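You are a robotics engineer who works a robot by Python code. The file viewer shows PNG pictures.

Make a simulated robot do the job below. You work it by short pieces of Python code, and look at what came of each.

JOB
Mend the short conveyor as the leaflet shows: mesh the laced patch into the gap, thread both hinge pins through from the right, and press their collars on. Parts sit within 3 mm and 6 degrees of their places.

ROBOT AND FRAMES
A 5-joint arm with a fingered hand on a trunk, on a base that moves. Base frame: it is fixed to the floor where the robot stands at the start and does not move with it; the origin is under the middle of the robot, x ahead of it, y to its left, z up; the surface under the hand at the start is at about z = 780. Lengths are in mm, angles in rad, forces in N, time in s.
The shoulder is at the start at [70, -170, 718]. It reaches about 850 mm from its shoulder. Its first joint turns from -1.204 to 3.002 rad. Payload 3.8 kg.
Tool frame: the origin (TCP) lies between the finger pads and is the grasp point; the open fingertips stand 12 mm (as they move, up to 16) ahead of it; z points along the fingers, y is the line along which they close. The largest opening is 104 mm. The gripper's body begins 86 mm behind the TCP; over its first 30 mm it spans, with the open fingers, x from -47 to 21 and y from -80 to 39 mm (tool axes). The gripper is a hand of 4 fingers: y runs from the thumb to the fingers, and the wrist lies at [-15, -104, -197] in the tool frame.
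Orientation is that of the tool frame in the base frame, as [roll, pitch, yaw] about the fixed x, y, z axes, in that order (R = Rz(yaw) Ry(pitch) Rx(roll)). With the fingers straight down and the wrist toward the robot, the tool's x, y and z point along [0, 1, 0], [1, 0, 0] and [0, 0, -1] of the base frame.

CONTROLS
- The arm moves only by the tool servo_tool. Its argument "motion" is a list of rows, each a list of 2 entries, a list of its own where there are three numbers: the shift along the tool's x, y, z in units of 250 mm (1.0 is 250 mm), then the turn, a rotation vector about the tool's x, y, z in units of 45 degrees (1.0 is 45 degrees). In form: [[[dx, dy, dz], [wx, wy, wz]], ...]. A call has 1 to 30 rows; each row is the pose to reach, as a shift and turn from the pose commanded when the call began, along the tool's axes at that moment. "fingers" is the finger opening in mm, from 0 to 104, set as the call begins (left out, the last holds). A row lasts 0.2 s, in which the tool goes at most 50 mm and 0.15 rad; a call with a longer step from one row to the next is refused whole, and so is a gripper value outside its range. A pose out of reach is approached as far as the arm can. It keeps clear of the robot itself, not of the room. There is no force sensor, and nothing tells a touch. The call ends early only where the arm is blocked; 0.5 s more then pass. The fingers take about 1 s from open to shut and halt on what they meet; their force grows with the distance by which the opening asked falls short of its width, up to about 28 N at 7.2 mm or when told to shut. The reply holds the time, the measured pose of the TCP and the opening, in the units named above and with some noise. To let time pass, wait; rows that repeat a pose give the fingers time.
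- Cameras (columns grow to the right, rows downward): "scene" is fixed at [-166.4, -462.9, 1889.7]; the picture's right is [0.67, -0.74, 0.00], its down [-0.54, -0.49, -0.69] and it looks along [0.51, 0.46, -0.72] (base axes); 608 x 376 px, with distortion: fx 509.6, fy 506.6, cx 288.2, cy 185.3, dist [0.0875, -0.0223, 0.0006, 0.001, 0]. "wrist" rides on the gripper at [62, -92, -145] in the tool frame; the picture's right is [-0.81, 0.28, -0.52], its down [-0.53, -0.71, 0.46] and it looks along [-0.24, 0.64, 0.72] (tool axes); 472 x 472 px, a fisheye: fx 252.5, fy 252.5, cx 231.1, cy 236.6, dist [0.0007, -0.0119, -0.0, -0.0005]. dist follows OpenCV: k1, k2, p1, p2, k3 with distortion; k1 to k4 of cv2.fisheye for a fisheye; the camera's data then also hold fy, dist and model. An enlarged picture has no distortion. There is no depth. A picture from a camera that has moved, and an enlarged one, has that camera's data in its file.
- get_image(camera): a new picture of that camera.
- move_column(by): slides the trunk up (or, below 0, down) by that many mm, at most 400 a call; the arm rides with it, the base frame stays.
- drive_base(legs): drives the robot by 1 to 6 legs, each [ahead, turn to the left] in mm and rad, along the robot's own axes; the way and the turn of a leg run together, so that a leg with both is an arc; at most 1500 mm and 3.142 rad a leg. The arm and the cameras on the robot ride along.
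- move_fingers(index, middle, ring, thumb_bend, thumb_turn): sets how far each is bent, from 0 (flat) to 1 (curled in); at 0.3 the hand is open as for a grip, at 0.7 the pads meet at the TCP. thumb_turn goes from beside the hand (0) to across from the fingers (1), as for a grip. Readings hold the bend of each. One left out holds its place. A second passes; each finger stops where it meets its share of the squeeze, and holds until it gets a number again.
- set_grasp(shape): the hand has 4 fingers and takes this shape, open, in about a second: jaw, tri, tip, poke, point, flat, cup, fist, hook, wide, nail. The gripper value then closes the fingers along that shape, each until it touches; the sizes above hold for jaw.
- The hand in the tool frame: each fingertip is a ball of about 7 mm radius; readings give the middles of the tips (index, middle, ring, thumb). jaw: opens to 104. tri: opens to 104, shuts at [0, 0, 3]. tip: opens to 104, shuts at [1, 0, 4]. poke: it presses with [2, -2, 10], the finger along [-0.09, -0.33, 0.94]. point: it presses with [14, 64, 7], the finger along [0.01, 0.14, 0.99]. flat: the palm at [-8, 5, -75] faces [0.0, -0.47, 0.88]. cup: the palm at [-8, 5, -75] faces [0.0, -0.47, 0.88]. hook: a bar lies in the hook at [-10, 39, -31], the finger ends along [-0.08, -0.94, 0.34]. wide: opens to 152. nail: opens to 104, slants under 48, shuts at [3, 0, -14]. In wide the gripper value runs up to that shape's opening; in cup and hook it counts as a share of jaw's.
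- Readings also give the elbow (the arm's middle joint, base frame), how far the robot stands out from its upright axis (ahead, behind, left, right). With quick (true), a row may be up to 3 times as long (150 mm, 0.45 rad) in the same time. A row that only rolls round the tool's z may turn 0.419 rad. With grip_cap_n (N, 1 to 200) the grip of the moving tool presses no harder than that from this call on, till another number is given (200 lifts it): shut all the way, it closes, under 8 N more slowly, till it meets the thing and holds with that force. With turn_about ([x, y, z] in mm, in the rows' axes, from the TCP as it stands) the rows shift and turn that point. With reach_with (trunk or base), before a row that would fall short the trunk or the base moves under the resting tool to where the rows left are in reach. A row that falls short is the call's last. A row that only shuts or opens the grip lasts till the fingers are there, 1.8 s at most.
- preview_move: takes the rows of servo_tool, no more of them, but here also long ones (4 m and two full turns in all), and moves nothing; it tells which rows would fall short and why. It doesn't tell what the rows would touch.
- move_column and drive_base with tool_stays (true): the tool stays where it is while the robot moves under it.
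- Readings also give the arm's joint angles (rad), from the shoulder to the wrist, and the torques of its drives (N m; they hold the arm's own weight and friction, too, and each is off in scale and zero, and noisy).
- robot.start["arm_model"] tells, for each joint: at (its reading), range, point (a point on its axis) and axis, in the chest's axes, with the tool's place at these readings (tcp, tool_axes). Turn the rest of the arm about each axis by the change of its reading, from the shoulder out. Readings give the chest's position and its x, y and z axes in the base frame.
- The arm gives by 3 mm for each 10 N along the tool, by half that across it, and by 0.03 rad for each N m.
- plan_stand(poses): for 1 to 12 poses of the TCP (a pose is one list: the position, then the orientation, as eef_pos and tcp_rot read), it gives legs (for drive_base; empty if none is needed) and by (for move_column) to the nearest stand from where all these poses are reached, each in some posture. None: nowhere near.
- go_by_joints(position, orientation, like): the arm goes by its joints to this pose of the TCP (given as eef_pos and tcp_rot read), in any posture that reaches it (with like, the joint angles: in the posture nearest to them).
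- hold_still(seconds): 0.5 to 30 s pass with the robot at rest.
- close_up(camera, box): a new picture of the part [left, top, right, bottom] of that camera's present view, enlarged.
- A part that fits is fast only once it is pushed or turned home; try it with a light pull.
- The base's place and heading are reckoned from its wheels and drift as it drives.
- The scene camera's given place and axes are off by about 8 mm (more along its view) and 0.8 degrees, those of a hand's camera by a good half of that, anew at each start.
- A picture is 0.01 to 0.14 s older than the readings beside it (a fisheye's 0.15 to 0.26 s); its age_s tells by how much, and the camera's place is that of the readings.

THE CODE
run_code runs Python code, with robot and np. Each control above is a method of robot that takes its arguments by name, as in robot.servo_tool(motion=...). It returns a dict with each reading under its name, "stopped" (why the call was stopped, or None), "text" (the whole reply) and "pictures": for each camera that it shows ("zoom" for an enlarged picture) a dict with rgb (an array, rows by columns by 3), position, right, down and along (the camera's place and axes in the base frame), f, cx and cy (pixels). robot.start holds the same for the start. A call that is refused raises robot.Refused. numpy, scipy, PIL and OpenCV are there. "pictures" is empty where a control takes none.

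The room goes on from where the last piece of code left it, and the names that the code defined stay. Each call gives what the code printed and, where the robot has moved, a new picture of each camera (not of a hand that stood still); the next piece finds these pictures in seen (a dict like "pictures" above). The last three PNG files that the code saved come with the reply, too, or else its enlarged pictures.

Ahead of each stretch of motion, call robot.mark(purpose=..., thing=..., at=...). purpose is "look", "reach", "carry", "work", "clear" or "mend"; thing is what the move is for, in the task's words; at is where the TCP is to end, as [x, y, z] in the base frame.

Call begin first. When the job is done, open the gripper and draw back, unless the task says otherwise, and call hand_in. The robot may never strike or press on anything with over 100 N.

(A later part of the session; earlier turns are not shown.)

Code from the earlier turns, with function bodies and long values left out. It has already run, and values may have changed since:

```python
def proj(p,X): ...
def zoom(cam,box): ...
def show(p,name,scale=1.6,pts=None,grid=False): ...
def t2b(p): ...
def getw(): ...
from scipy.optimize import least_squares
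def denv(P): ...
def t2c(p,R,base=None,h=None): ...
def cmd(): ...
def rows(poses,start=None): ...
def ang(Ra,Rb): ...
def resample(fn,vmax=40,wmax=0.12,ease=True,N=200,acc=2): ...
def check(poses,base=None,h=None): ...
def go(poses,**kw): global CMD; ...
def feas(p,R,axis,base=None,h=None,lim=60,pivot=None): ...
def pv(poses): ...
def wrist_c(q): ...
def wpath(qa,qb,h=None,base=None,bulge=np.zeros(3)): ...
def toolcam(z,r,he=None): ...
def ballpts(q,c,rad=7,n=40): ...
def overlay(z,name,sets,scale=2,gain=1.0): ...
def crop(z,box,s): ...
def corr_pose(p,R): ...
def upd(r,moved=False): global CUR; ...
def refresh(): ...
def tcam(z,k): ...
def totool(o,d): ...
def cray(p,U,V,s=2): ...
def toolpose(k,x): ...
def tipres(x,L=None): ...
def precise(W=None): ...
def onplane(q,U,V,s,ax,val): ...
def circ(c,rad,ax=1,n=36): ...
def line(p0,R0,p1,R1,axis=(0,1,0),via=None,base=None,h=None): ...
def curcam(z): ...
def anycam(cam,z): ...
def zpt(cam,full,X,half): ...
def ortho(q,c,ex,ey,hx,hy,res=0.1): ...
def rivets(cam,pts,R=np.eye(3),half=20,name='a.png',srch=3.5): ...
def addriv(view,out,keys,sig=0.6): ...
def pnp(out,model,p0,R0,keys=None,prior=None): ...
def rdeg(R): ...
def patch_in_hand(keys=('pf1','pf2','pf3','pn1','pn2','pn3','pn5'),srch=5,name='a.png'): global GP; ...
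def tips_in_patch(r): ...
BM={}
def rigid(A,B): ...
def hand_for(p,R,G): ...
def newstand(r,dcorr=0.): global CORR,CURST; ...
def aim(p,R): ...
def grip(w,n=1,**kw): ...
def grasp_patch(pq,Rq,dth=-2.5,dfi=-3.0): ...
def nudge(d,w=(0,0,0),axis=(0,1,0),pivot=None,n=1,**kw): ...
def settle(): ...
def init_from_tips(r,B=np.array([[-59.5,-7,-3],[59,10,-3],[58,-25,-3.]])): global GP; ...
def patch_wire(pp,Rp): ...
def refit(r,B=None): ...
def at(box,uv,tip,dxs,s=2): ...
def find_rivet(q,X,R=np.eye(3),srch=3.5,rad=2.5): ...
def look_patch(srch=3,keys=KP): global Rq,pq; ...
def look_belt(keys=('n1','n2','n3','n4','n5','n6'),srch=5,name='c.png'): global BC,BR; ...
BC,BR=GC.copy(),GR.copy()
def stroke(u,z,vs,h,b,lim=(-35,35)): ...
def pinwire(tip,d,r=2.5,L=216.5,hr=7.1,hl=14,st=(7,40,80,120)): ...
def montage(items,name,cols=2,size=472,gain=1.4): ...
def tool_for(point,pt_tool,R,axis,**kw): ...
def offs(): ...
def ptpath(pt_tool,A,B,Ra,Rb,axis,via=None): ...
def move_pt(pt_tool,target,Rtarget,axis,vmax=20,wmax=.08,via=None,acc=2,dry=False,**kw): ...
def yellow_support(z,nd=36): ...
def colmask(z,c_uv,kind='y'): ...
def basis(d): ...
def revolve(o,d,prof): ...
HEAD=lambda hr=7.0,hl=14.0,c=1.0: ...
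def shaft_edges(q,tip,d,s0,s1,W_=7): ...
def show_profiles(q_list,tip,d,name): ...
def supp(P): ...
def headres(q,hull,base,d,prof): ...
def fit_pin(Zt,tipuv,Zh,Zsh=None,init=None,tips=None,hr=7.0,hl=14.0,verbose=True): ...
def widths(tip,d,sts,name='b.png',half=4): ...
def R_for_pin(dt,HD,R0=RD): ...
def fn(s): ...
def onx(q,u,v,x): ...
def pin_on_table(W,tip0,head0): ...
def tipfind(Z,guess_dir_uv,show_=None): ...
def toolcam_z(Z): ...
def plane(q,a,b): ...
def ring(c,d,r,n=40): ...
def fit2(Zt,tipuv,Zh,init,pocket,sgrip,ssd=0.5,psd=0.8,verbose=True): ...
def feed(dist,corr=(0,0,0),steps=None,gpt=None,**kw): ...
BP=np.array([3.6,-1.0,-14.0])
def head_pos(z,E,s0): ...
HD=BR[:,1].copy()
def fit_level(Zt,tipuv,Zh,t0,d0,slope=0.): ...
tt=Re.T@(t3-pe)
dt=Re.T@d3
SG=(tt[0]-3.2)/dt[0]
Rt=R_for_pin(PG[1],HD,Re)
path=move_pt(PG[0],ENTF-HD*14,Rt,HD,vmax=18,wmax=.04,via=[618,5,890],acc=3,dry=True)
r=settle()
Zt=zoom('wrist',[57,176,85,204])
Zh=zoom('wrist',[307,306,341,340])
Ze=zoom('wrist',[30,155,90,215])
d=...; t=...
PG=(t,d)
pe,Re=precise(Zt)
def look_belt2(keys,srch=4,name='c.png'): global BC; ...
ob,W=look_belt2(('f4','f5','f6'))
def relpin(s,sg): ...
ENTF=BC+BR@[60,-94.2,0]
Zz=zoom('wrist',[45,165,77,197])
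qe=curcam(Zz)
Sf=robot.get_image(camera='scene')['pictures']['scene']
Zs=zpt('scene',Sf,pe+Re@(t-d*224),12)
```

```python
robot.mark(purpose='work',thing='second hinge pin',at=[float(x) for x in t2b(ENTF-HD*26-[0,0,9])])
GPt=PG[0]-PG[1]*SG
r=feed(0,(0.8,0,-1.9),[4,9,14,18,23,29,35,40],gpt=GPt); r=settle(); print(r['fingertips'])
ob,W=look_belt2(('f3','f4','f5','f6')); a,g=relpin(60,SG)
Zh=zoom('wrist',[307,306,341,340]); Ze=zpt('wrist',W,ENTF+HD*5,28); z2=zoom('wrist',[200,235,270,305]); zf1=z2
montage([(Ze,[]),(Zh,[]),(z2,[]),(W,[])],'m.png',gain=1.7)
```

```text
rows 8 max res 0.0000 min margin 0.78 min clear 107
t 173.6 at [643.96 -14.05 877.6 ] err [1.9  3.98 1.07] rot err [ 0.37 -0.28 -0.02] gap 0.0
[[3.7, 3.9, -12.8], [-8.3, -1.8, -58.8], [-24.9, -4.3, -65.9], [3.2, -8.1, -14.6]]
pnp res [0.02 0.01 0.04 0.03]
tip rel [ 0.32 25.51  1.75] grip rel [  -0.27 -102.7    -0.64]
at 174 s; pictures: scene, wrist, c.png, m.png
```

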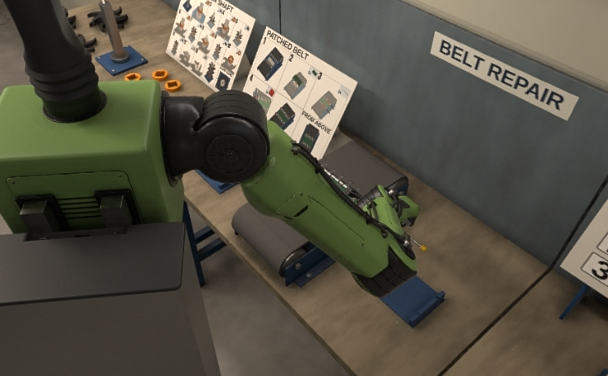

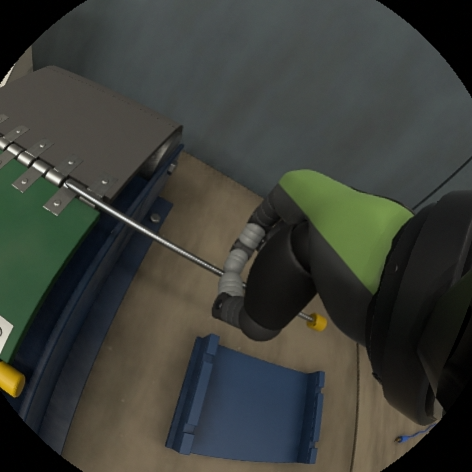

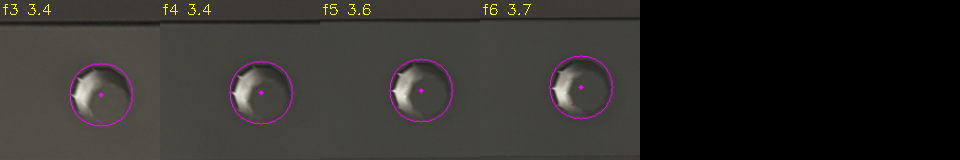

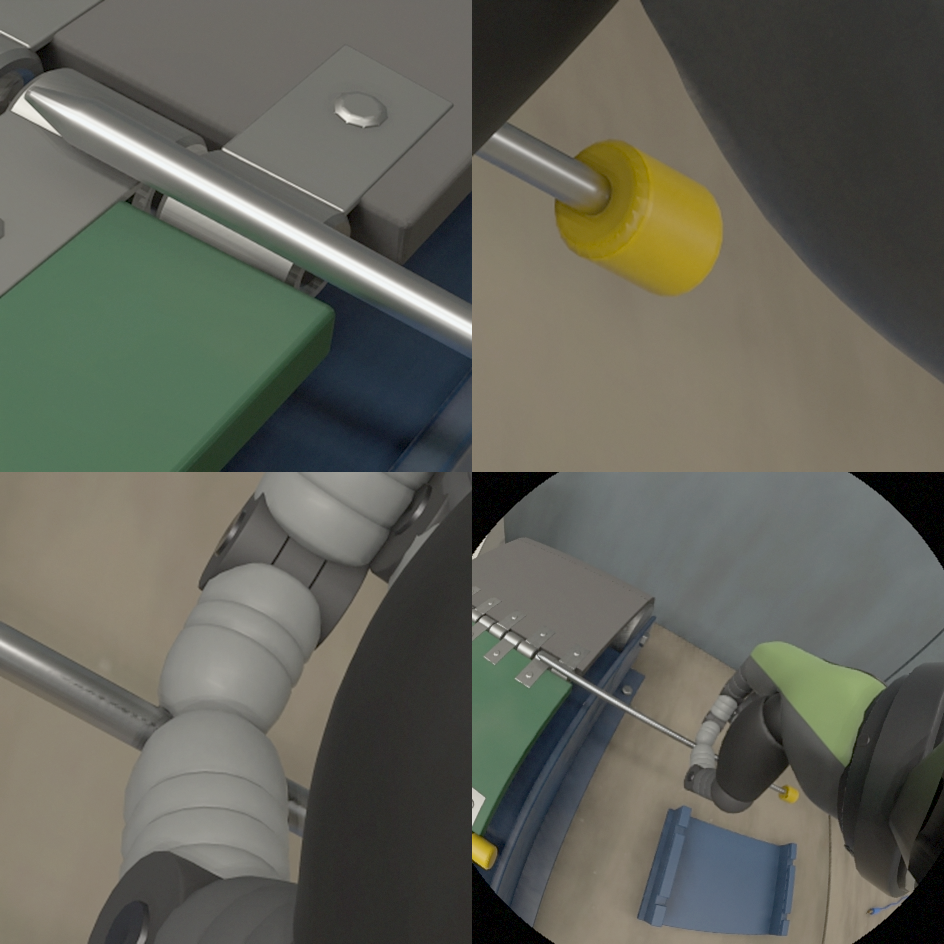

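```python
for sd in (8,0.6):
    t,d=fit2(Ze,(29,92),Zh,PG,np.array([3.2,-2,-9.]),SG,ssd=sd)
PG=(t,d); a,g=relpin(60,SG)
```

```text
tip [130.71 -12.59 -15.17] yaw/pitch deg [-4.51 -2.61] grip [ 3.2  -2.51 -9.34] s 128.04 sd [1.17 1.34 2.21] nuis [ 0.24 -0.04] cost 1.4 used 44 48
tip [130.88 -12.39 -14.85] yaw/pitch deg [-4.44 -2.5 ] grip [ 3.2  -2.46 -9.27] s 128.19 sd [0.6  0.7  1.15] nuis [ 0.24 -0.04] cost 1.4 used 44 48
tip rel [-5.1  25.07 10.32] grip rel [  -0.12 -102.57   -0.99]
at 174 s; pictures: none, as the robot has not moved
```

```python
robot.mark(purpose='mend',thing='second hinge pin',at=[float(x) for x in t2b(ENTF-HD*140-[0,0,9])])
r=feed(0,(0,0,0.8),[-5,-14,-25,-34,-38],gpt=GPt); r=settle(); print(r['fingertips'])
ob,W=look_belt2(('f4','f5','f6'))
Zt=zoom('wrist',[50,170,78,198]); Zh=zoom('wrist',[302,304,336,338]); z2=zoom('wrist',[200,235,270,305])
montage([(Zt,[]),(Zh,[]),(z2,[]),(W,[])],'m.png',gain=1.7)
```

```text
rows 5 max res 0.0000 min margin 0.78 min clear 111
t 175.5 at [644.57 -50.9  877.3 ] err [2.56 5.14 0.03] rot err [ 0.12 -0.1   0.02] gap 0.0
[[3.7, 3.9, -12.8], [-8.3, -1.8, -58.8], [-24.9, -4.3, -65.9], [3.2, -8.1, -14.6]]
pnp res [0.04 0.05 0.05]
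at 176 s; pictures: scene, wrist, c.png, m.png
```

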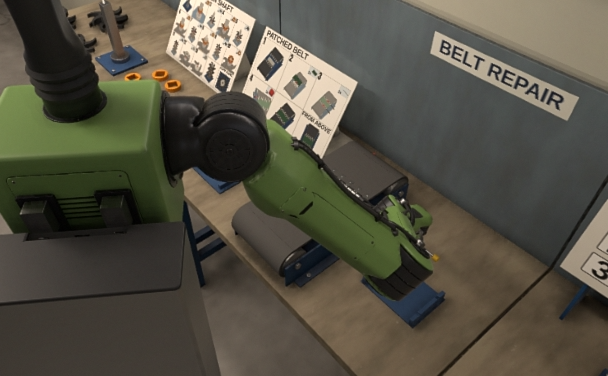

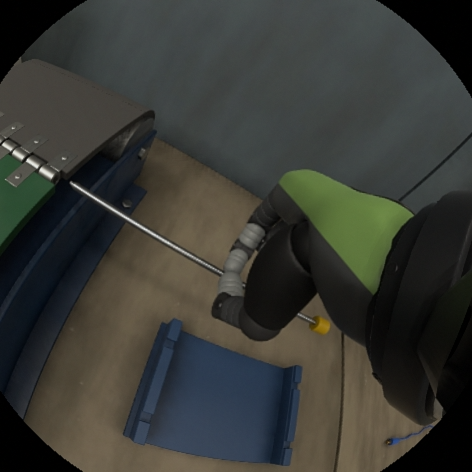

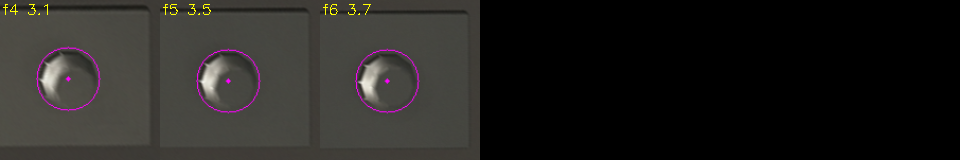

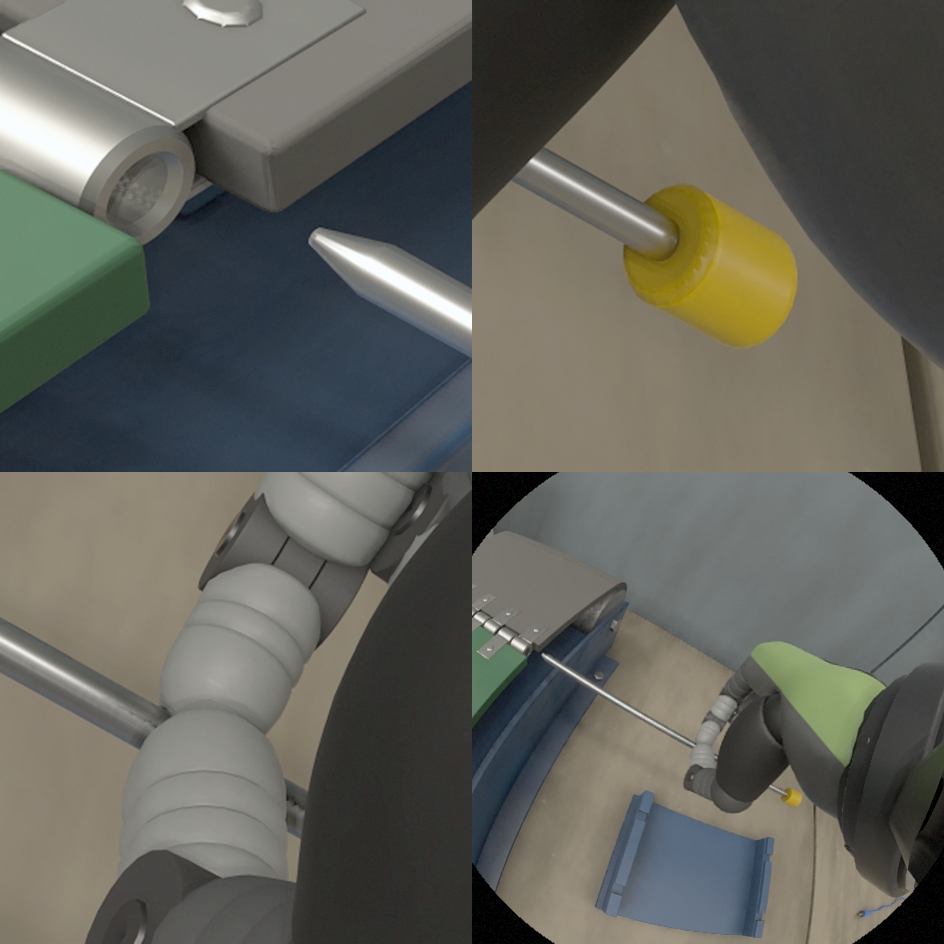

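```python
for sd in (8,0.6):
    t,d=fit2(Zt,(314,236),Zh,PG,np.array([3.2,-2,-9.]),SG,ssd=sd)
PG=(t,d); a,g=relpin(60,SG); ENTF=BC+BR@[60,-94.2,0]
pe,Re=precise(); Rt=R_for_pin(PG[1],HD,Re)
path=move_pt(PG[0],ENTF-HD*4.5,Rt,HD,vmax=4,wmax=.02,acc=1,dry=True)
r=go(path); r=settle(); print(r['fingertips'])
ob,W=look_belt2(('f4','f5','f6')); ENTF=BC+BR@[60,-94.2,0]
Zt=zoom('wrist',[50,170,78,198]); Zh=zoom('wrist',[302,304,336,338]); z2=zoom('wrist',[200,235,270,305]); qe=curcam(Zt)
montage([(Zt,[(qe,np.vstack([ring(ENTF,HD,4.2),[ENTF+HD*x for x in range(-20,1,1)]]),(0,255,0))]),(Zh,[]),(z2,[]),(W,[])],'m.png',gain=1.7)
```

```text
tip [130.99  -7.44 -10.06] yaw/pitch deg [-2.2  -0.34] grip [ 3.2  -2.52 -9.3 ] s 127.89 sd [1.17 1.43 2.3 ] nuis [ 0.21 -0.02] cost 1.2 used 44 48
tip [131.28  -7.1   -9.51] yaw/pitch deg [-2.07 -0.14] grip [ 3.2  -2.46 -9.2 ] s 128.16 sd [0.55 0.69 1.1 ] nuis [ 0.21 -0.03] cost 1.2 used 44 48
tip rel [  0.88 -13.19   4.55] grip rel [   0.15 -141.3    -1.32]
rows 4 max res 0.0000 min margin 0.78 min clear 117
end tilt [ 0.02 -4.58 -2.17]
t 177.0 at [642.92 -45.37 879.  ] err [1.06 2.49 0.27] rot err [ 0.35 -0.16  0.03] gap 0.0
[[3.7, 3.9, -12.8], [-8.3, -1.8, -58.8], [-24.9, -4.3, -65.9], [3.2, -8.1, -14.6]]
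pnp res [0.02 0.03 0.05]
at 177 s; pictures: scene, wrist, c.png, m.png
```

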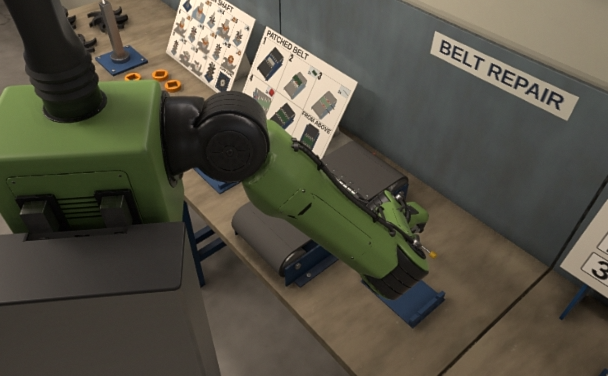

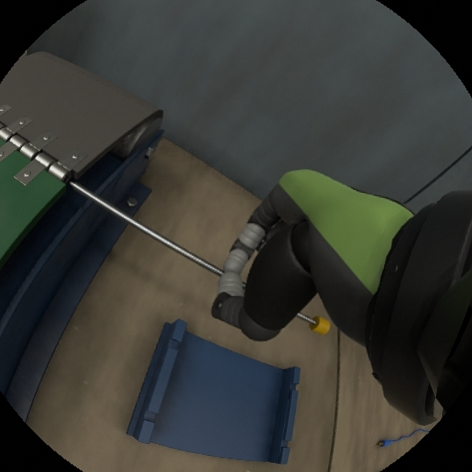

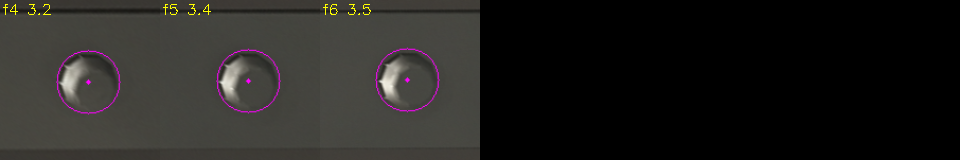

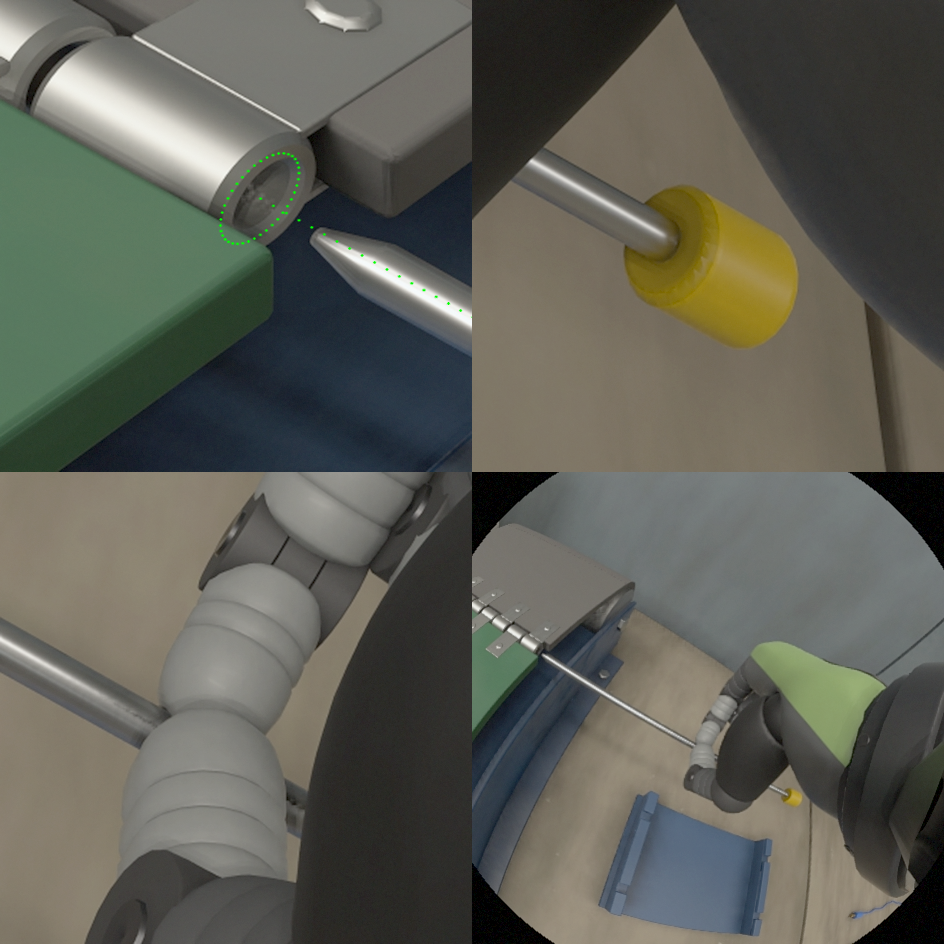

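```python
t,d=fit2(Zt,(315,236),Zh,PG,np.array([3.2,-2,-9.]),SG,ssd=0.6); PG=(t,d); a,g=relpin(60,SG); GPt=PG[0]-PG[1]*SG
robot.mark(purpose='work',thing='second hinge pin',at=[float(x) for x in t2b(ENTF-HD*26-[0,0,9])])
r=feed(0,(-a[0]*.7,0,-a[2]*.7),[3,7,11,16,22,28],gpt=GPt); r=settle(); print(r['fingertips'])
ob,W=look_belt2(('f4','f5','f6')); a,g=relpin(60,SG)
Zh=zoom('wrist',[302,304,336,338]); Ze=zpt('wrist',W,ENTF+HD*5,28); z2=zoom('wrist',[200,235,270,305]); zf1=z2
montage([(Ze,[]),(Zh,[]),(z2,[]),(W,[])],'m.png',gain=1.7)
```

```text
tip [131.27  -7.    -9.43] yaw/pitch deg [-2.02 -0.09] grip [ 3.2  -2.49 -9.22] s 128.15 sd [0.55 0.69 1.1 ] nuis [ 0.23 -0.04] cost 1.3 used 43 48
tip rel [-1.2  -5.14  0.76] grip rel [  -1.12 -133.38    0.18]
rows 6 max res 0.0000 min margin 0.82 min clear 107
t 179.0 at [643.95 -14.76 878.3 ] err [1.22 5.1  0.06] rot err [ 0.09 -0.01 -0.03] gap 0.0
[[3.7, 3.9, -12.8], [-8.3, -1.8, -58.8], [-24.9, -4.3, -65.9], [3.2, -8.1, -14.6]]
pnp res [0.05 0.03 0.03]
tip rel [ 0.08 24.69 -0.23] grip rel [   0.28 -103.55   -0.28]
at 179 s; pictures: scene, wrist, c.png, m.png
```

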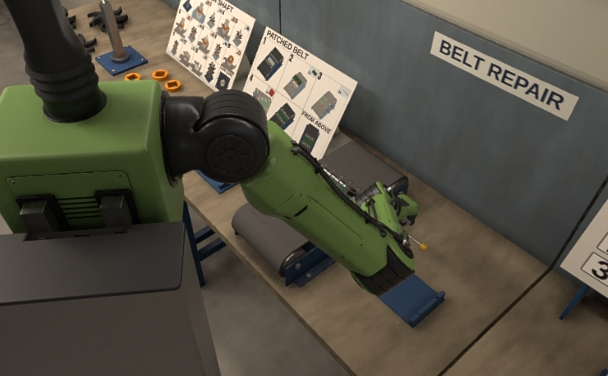

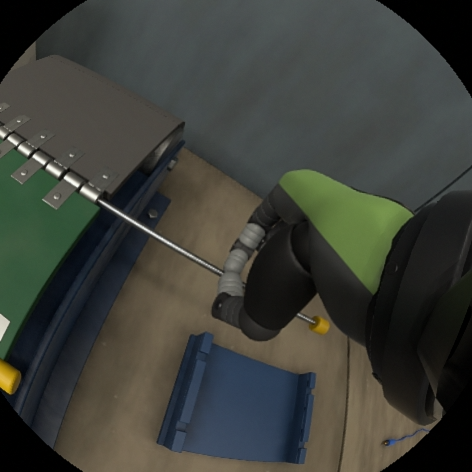

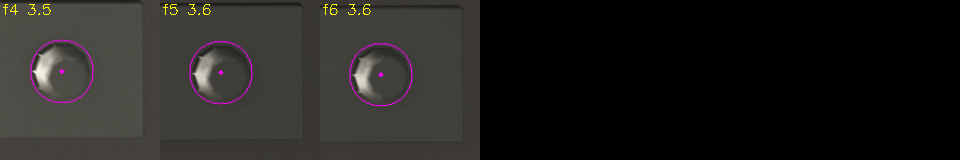

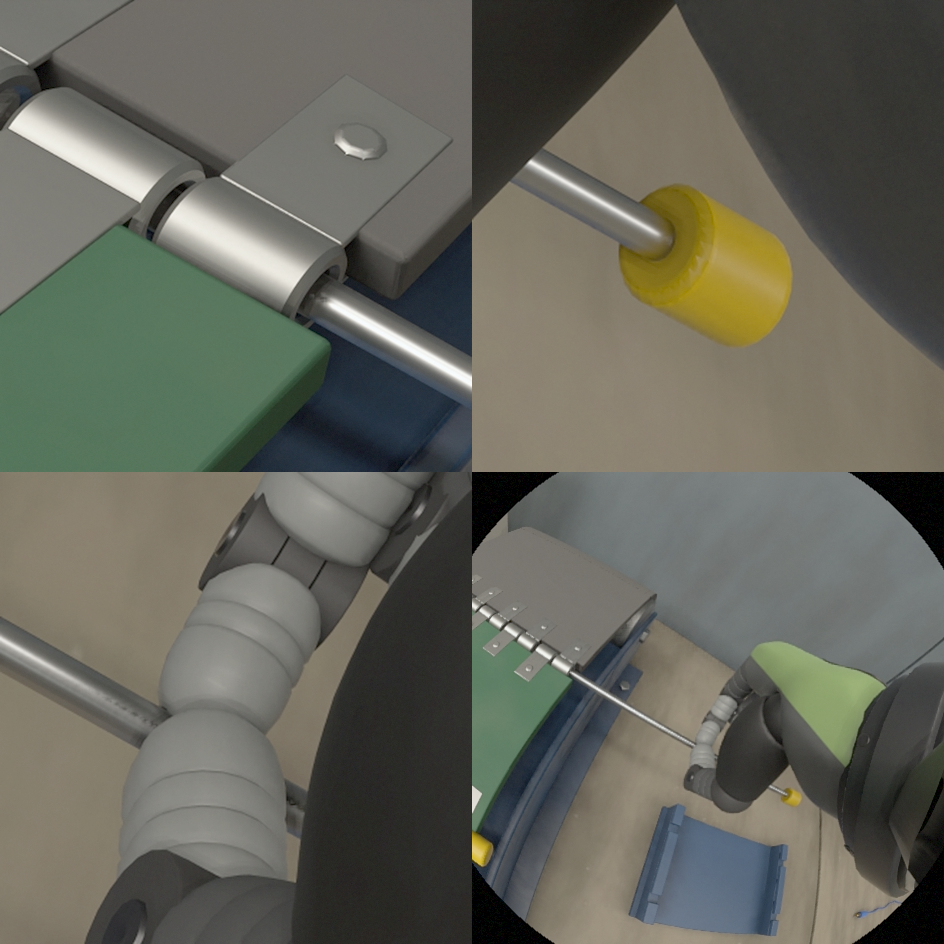

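```python
D=-22.5-g[1]; st=np.array([4,12,23,35,47,59,70,79,85,88])/88*D
r=feed(D,(-g[0]*0.7,0,-g[2]*0.7),st,gpt=GPt); r=settle(); print(r['fingertips'])
ob,W=look_belt(keys=('f1','f2','f3','f4','f5','f6','n6'),srch=4); HD=BR[:,1].copy(); print(BC,rdeg(BR)); a,g=relpin(60,SG)
Zh=zoom('wrist',[302,304,336,338]); z2=zoom('wrist',[200,235,270,305]); z3=zoom('wrist',[60,160,200,300]); zf2=z2
montage([(z3,[]),(Zh,[]),(z2,[]),(W,[])],'m.png',gain=1.7)
```

```text
rows 10 max res 0.0000 min margin 0.90 min clear 61
t 181.9 at [641.89  65.88 879.3 ] err [-0.4   4.69  0.83] rot err [ 0.38 -0.08  0.19] gap 0.0
[[3.7, 3.9, -12.8], [-8.3, -1.8, -58.8], [-24.9, -4.3, -65.9], [3.2, -8.1, -14.6]]
pnp res [0.06 0.06 0.02 0.03 0.07 0.05 0.08]
[581.05 186.72 889.12] [ 0.16  0.05 -0.28]
tip rel [ -0.31 105.13   0.47] grip rel [  0.34 -23.11   0.09]
at 182 s; pictures: scene, wrist, c.png, m.png
```

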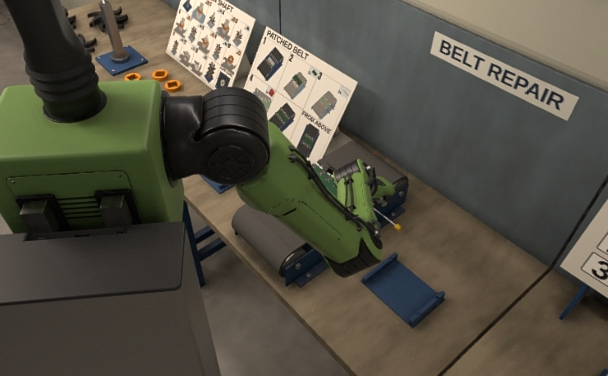

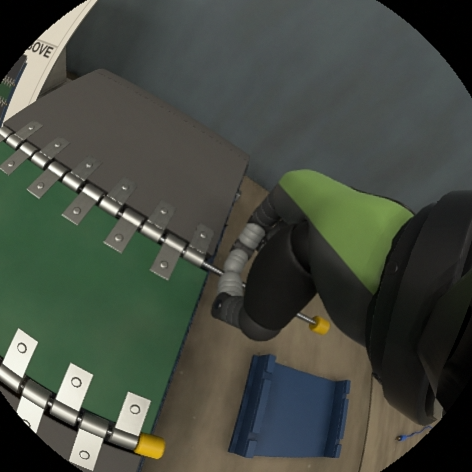

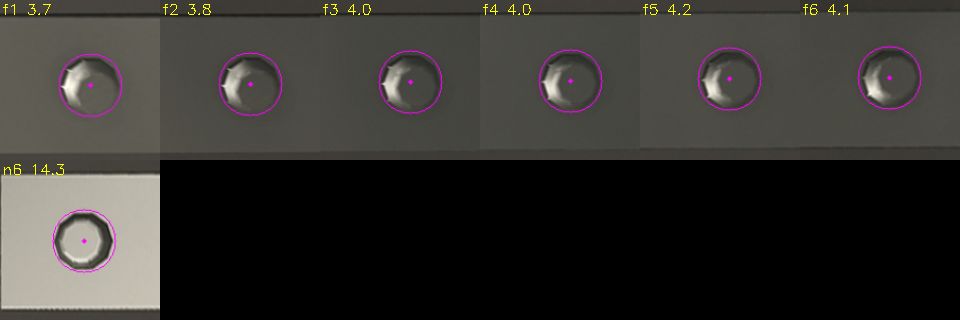

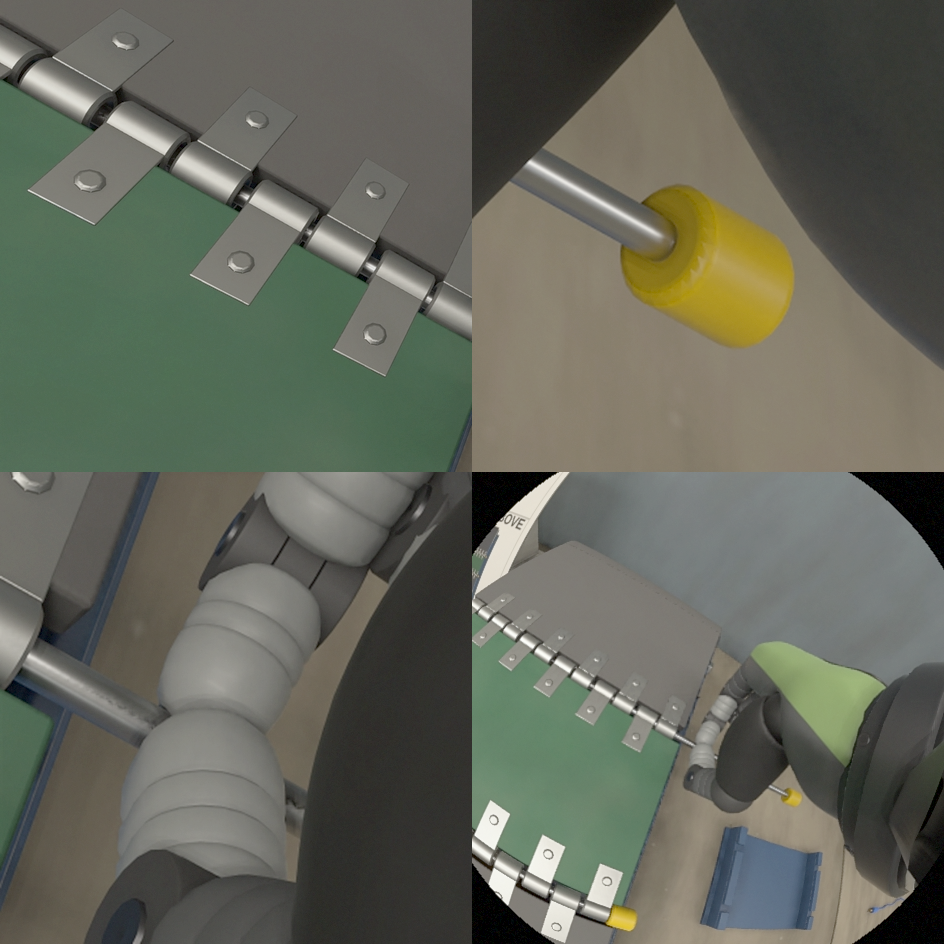

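```python
pe,Re,p0,R0=offs(); E=BC+BR@[60,-94.2,0]
hb=a[1]-231
A=p0+R0@BP; dlt=A-(pe+Re@BP); tgt=E+HD*(hb-15)+[0,0,-0.7]+dlt
st=[0.04,0.16,0.36,0.58,0.78,0.93,1.0]
path=[(p0,R0)]
for s in st:
    P=A+HD*((tgt-A)@HD)*s; lat=(tgt-A)-HD*((tgt-A)@HD); P=P+lat*s**2
    path.append(tool_for(P,BP,R0,HD))
check(path)
robot.mark(purpose='reach',thing='second hinge pin head',at=[float(x) for x in t2b(path[-1][0])])
r=go(path,fingers=26); r=grip(0); r=settle(); print(r['fingertips'])
ob,W=look_belt2(('f4','f5','f6')); E=BC+BR@[60,-94.2,0]
zp0=zoom('wrist',[180,220,260,300]); print(head_pos(zp0,E,a[1]-217))
pe,Re=precise(W); b=BR.T@(pe+Re@BP-E); print(b)
montage([(zp0,[]),(W,[])],'m.png',gain=1.7)
```

```text
rows 8 max res 0.0000 min margin 0.80 min clear 61
t 185.3 at [642.95 -53.84 872.2 ] err [ 2.05  3.14 -0.46] rot err [ 0.36 -0.09  0.26] gap 25.7
t 186.8 gap 0.1 nail [[3.9, 4.0, -13.1], [-9.0, -4.2, -47.4], [-25.2, -6.9, -55.0], [1.8, -7.9, -14.2]] [0.76, 0.93, 0.95, 0.5, 1.0] None
[[4.3, 3.7, -14.3], [-8.9, -2.9, -51.0], [-25.0, -7.2, -58.1], [2.4, -7.7, -14.9]]
pnp res [0.03 0.03 0.05]
(array([-110.83,    0.84,   -2.6 ]), np.float64(5.983583792559349))
[   0.5  -142.59   -0.34]
at 187 s; pictures: scene, wrist, c.png, m.png
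```

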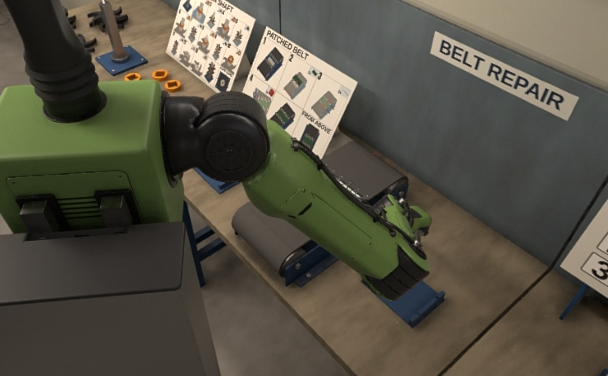

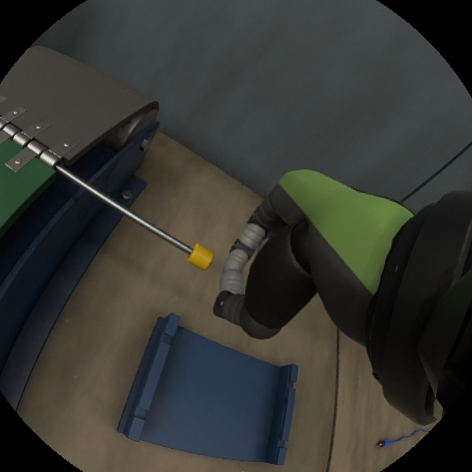

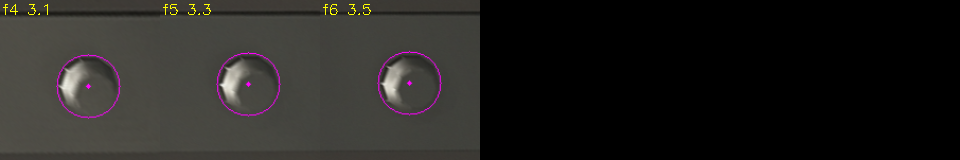

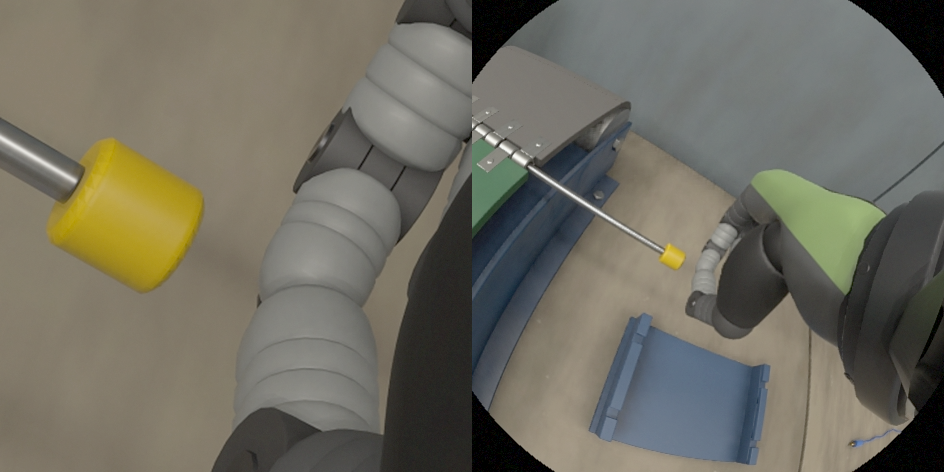

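```python
robot.mark(purpose='work',thing='second hinge pin',at=[float(x) for x in t2b(E-HD*31-[0,0,14])])
D=-37-b[1]; st=np.array([4,10,17,28,42,57,72,86,97,103,105.5])/105.5*D
r=feed(0,(-0.3,0,-0.3),st,gpt=BP); r=settle(); print(r['fingertips'])
ob,W=look_belt(keys=('f1','f2','f3','f4','f5','f6'),srch=4); E=BC+BR@[60,-94.2,0]; HD=BR[:,1].copy()
pe,Re=precise(W); b=BR.T@(pe+Re@BP-E); print(b)
zp1=zoom('wrist',[180,220,260,300]); print(head_pos(zp1,E,b[1]+21))
montage([(zp0,[]),(zp1,[])],'m.png',gain=1.7)
```

```text
rows 11 max res 0.0000 min margin 0.81 min clear 61
t 189.8 at [641.33  52.79 871.9 ] err [ 1.12  4.22 -0.65] rot err [0.26 0.07 0.09] gap 0.1
[[4.3, 3.7, -14.3], [-7.8, -1.4, -58.5], [-25.4, -4.1, -65.8], [2.4, -7.7, -14.9]]
pnp res [0.02 0.   0.02 0.04 0.03 0.01]
[  0.02 -35.64  -1.88]
(array([-14.5 ,   0.67,  -1.  ]), np.float64(3.12780114252825))
at 190 s; pictures: scene, wrist, c.png, m.png
```

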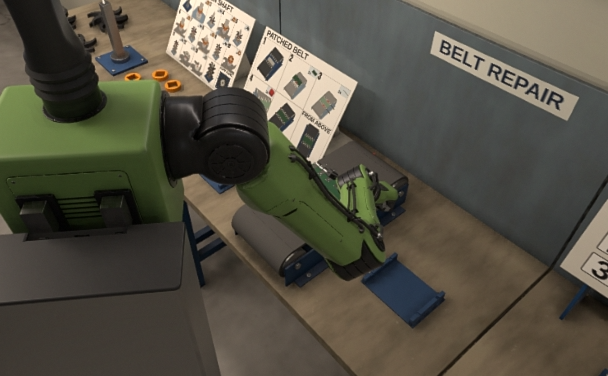

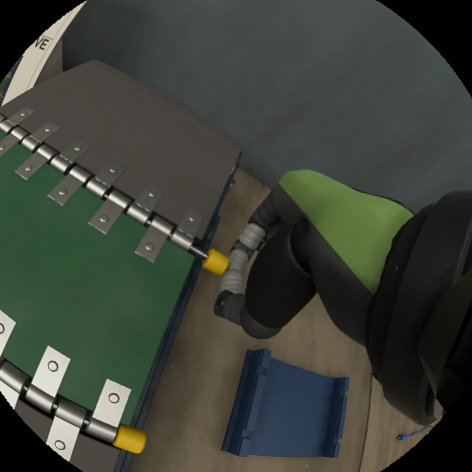

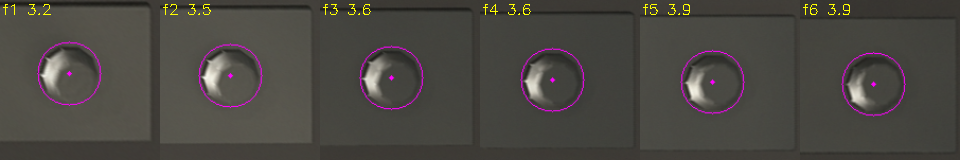

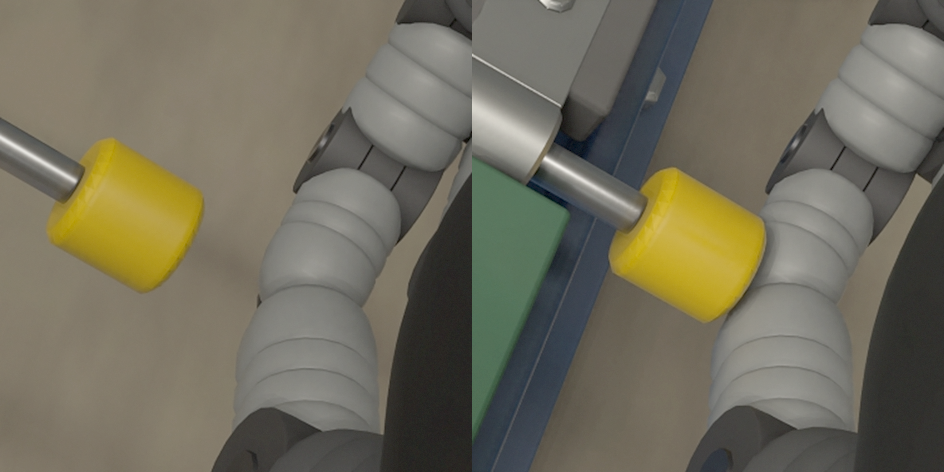

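```python
r=feed(0,(0,0,0.4),[3,6,8.2],gpt=BP); r=settle(); print(r['fingertips'])
ob,W=look_belt(keys=('f1','f2','f3','f4','f5','f6'),srch=4); E=BC+BR@[60,-94.2,0]; HD=BR[:,1].copy()
pe,Re=precise(W); b=BR.T@(pe+Re@BP-E); print(b)
zp2=zoom('wrist',[180,220,260,300]); print(head_pos(zp2,E,b[1]+21))
zn=zoom('wrist',[105,400,175,470])
montage([(zp1,[]),(zp2,[]),(zn,[]),(W,[])],'m.png',gain=1.7)
```

```text
rows 3 max res 0.0000 min margin 0.98 min clear 58
t 191.3 at [642.23  60.38 873.4 ] err [2.11 3.61 0.43] rot err [ 0.27 -0.15  0.2 ] gap 0.1
[[4.3, 3.7, -14.3], [-7.8, -1.4, -58.5], [-25.4, -4.1, -65.8], [2.4, -7.7, -14.9]]
pnp res [0.03 0.04 0.04 0.04 0.04 0.04]
[  0.94 -27.19  -1.2 ]
(array([-7.02,  2.39, -3.08]), np.float64(38.65239084112943))
at 192 s; pictures: scene, wrist, c.png, m.png
```

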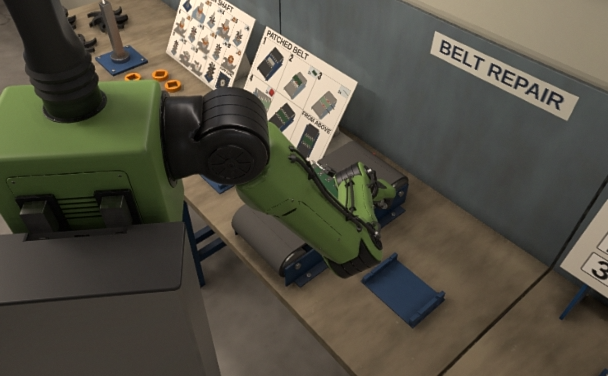

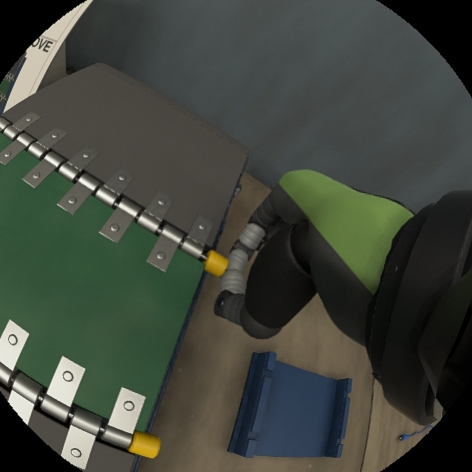

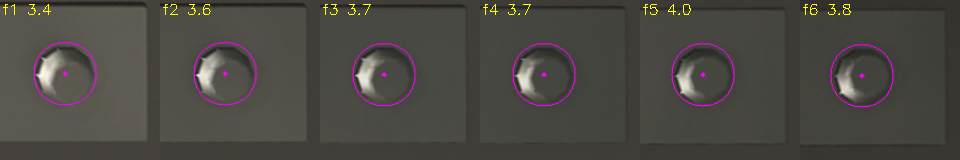

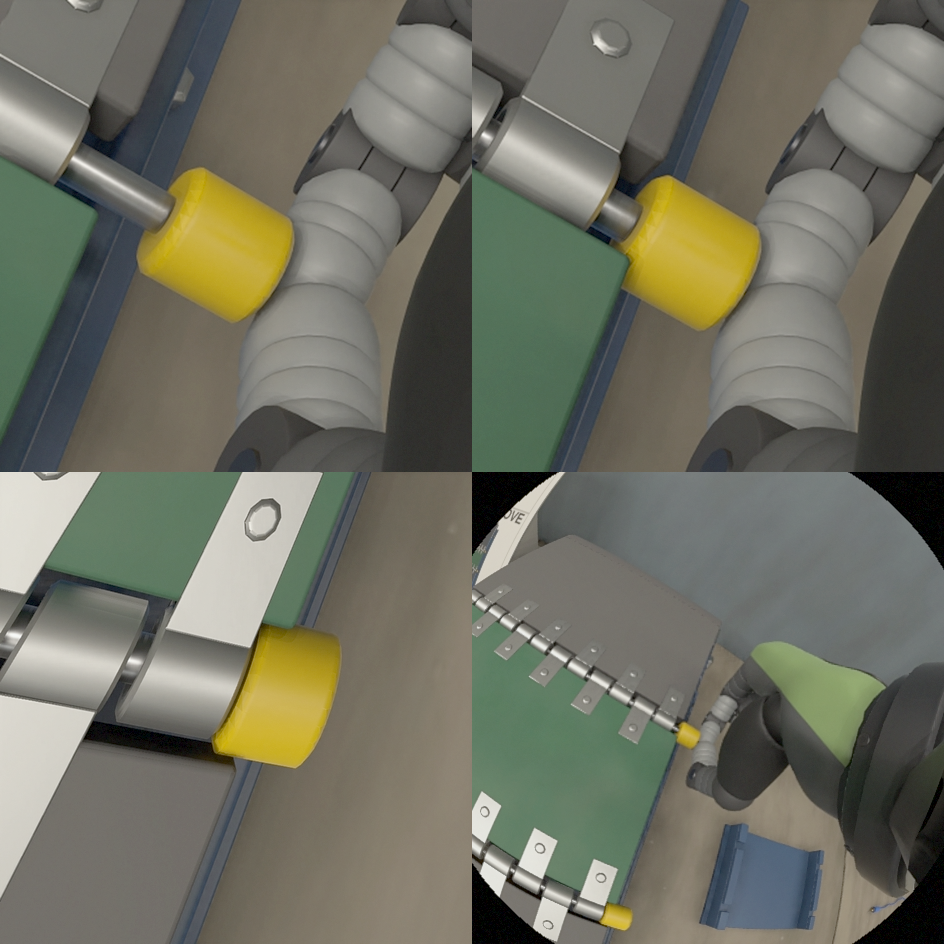

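```python
robot.mark(purpose='work',thing='second hinge pin head',at=[float(x) for x in t2b(E-HD*21-[0,0,14])])
p0,R0=cmd(); A=p0+R0@BP
path=[(p0,R0)]+[tool_for(A+HD*s+[-0.5,0,1.5],BP,R0,HD) for s in (4,9.7)]
r=go(path,fingers=22); r=grip(0,grip_cap_n=3); r=settle(); print(r['fingertips'],r['finger_gap'])
ob,W=look_belt(keys=('f1','f2','f3','f4','f5','f6'),srch=4); E=BC+BR@[60,-94.2,0]
pe,Re=precise(W); b=BR.T@(pe+Re@BP-E); print(b)
zq0=zoom('wrist',[185,222,265,302])
montage([(zq0,[]),(W,[])],'m.png',gain=1.7)
```

```text
t 193.4 at [641.47  71.28 874.9 ] err [1.94 4.75 0.42] rot err [ 0.12 -0.03  0.08] gap 21.8
t 194.7 gap 10.0 nail [[2.5, 11.4, -14.4], [-8.9, -4.1, -52.0], [-25.2, -7.7, -59.4], [3.8, -13.6, -15.0]] [0.74, 0.96, 0.98, 0.5, 1.0] None
[[2.5, 11.4, -14.4], [-9.4, -3.9, -52.4], [-24.8, -5.5, -60.8], [3.8, -13.6, -15.0]] 9.9
pnp res [0.02 0.01 0.03 0.05 0.03 0.01]
[  0.   -17.14   2.07]
at 195 s; pictures: scene, wrist, c.png, m.png
```

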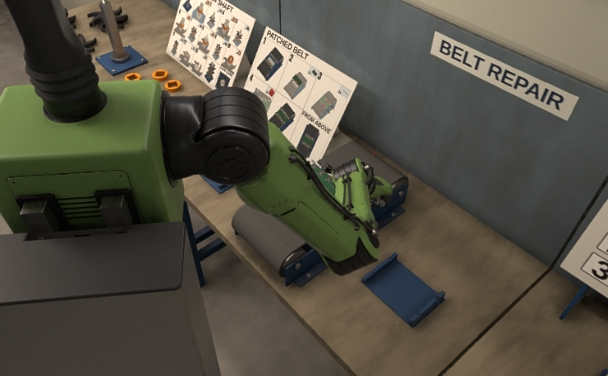

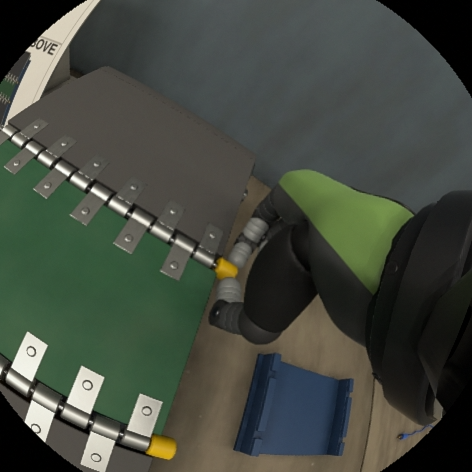

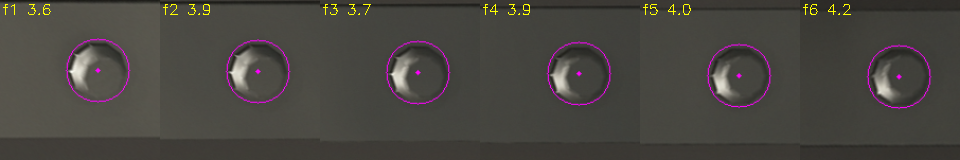

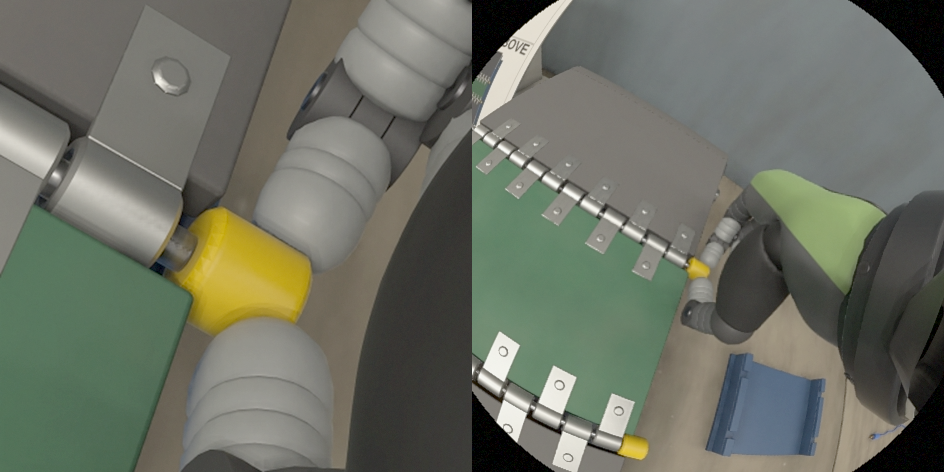

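```python
def head_gap(z,E,s0):
    """axial place of the head's front face, from the outline's unhidden parts"""
    q=curcam(z); hull=colmask(q,proj(q,E+HD*(s0-7))[0]); x=np.array([s0,0,0.]); w=1.
    def f(x,w): return np.concatenate([w*headres(q,hull,E+BR@[x[1],x[0],x[2]],HD,HEAD(7,14))/0.35,x[1:]/0.7])
    for it in range(6):
        x=least_squares(f,x,args=(w,)).x; hr=f(x,1.)[:-2]; w=np.where(hr>0,1/(1+(hr/(0.8 if it else 2))**2),1.)
    return np.round(x,2),int((w>.5).sum())
print(head_gap(zq0,E,-6))
r=feed(0,(0,0,0),[-1.5,-2.8],gpt=BP); r=settle(); print(r['fingertips'],r['finger_gap'])
ob,W=look_belt(keys=('f1','f2','f3','f4','f5','f6'),srch=4); E=BC+BR@[60,-94.2,0]
pe,Re=precise(W); b=BR.T@(pe+Re@BP-E); print(b)
zq1=zoom('wrist',[185,222,265,302]); print(head_gap(zq1,E,-7))
montage([(zq0,[]),(zq1,[])],'m.png',gain=1.7)
```

```text
(array([-4.92,  0.02, -0.16]), 24)
rows 2 max res 0.0000 min margin 0.97 min clear 57
t 196.0 at [641.52  68.66 876.6 ] err [1.96 4.89 2.12] rot err [ 0.11 -0.09  0.07] gap 9.5
[[2.5, 11.4, -14.4], [-9.4, -3.9, -52.4], [-24.8, -5.5, -60.8], [3.8, -13.6, -15.0]] 9.5
pnp res [0.02 0.03 0.04 0.01 0.08 0.05]
[ -0.58 -20.1    2.2 ]
(array([-7.75, -0.24, -0.51]), 25)
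at 197 s; pictures: scene, wrist, c.png, m.png
```

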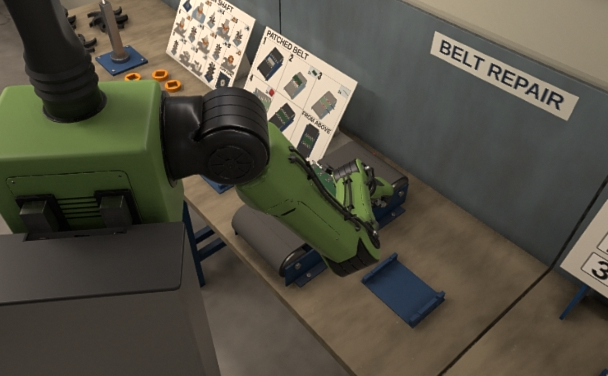

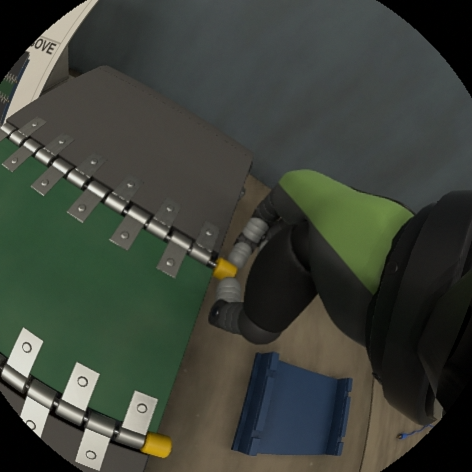

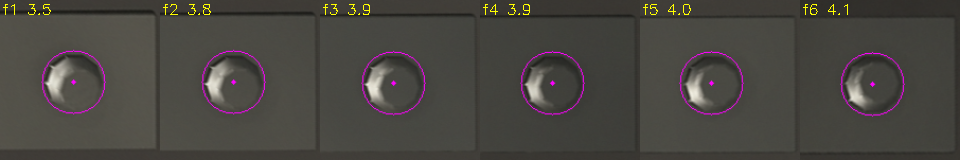

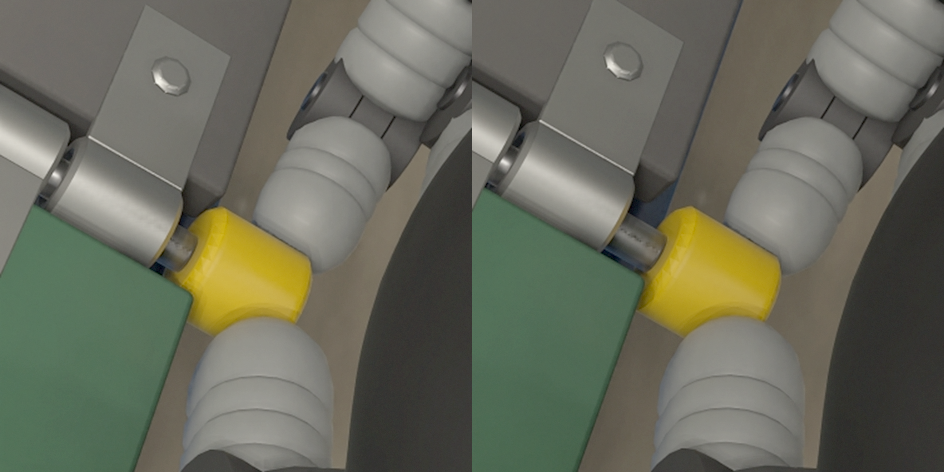

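```python
S0=robot.start['pictures']['scene']; q0=tcam(S0,'s')
C1=np.array([548,708,793.6]); C2=np.array([877,268.5,794.])
show(dict(q0),'s0.png',2,pts=[C1,C2])
Sf=robot.get_image(camera='scene')['pictures']['scene']; show(tcam(Sf,'s'),'s1.png',2,pts=[C1,C2])
show(robot.start['pictures']['wrist'],'w0.png',2)
```

```text
at 197 s; pictures: s0.png, s1.png, w0.png
```

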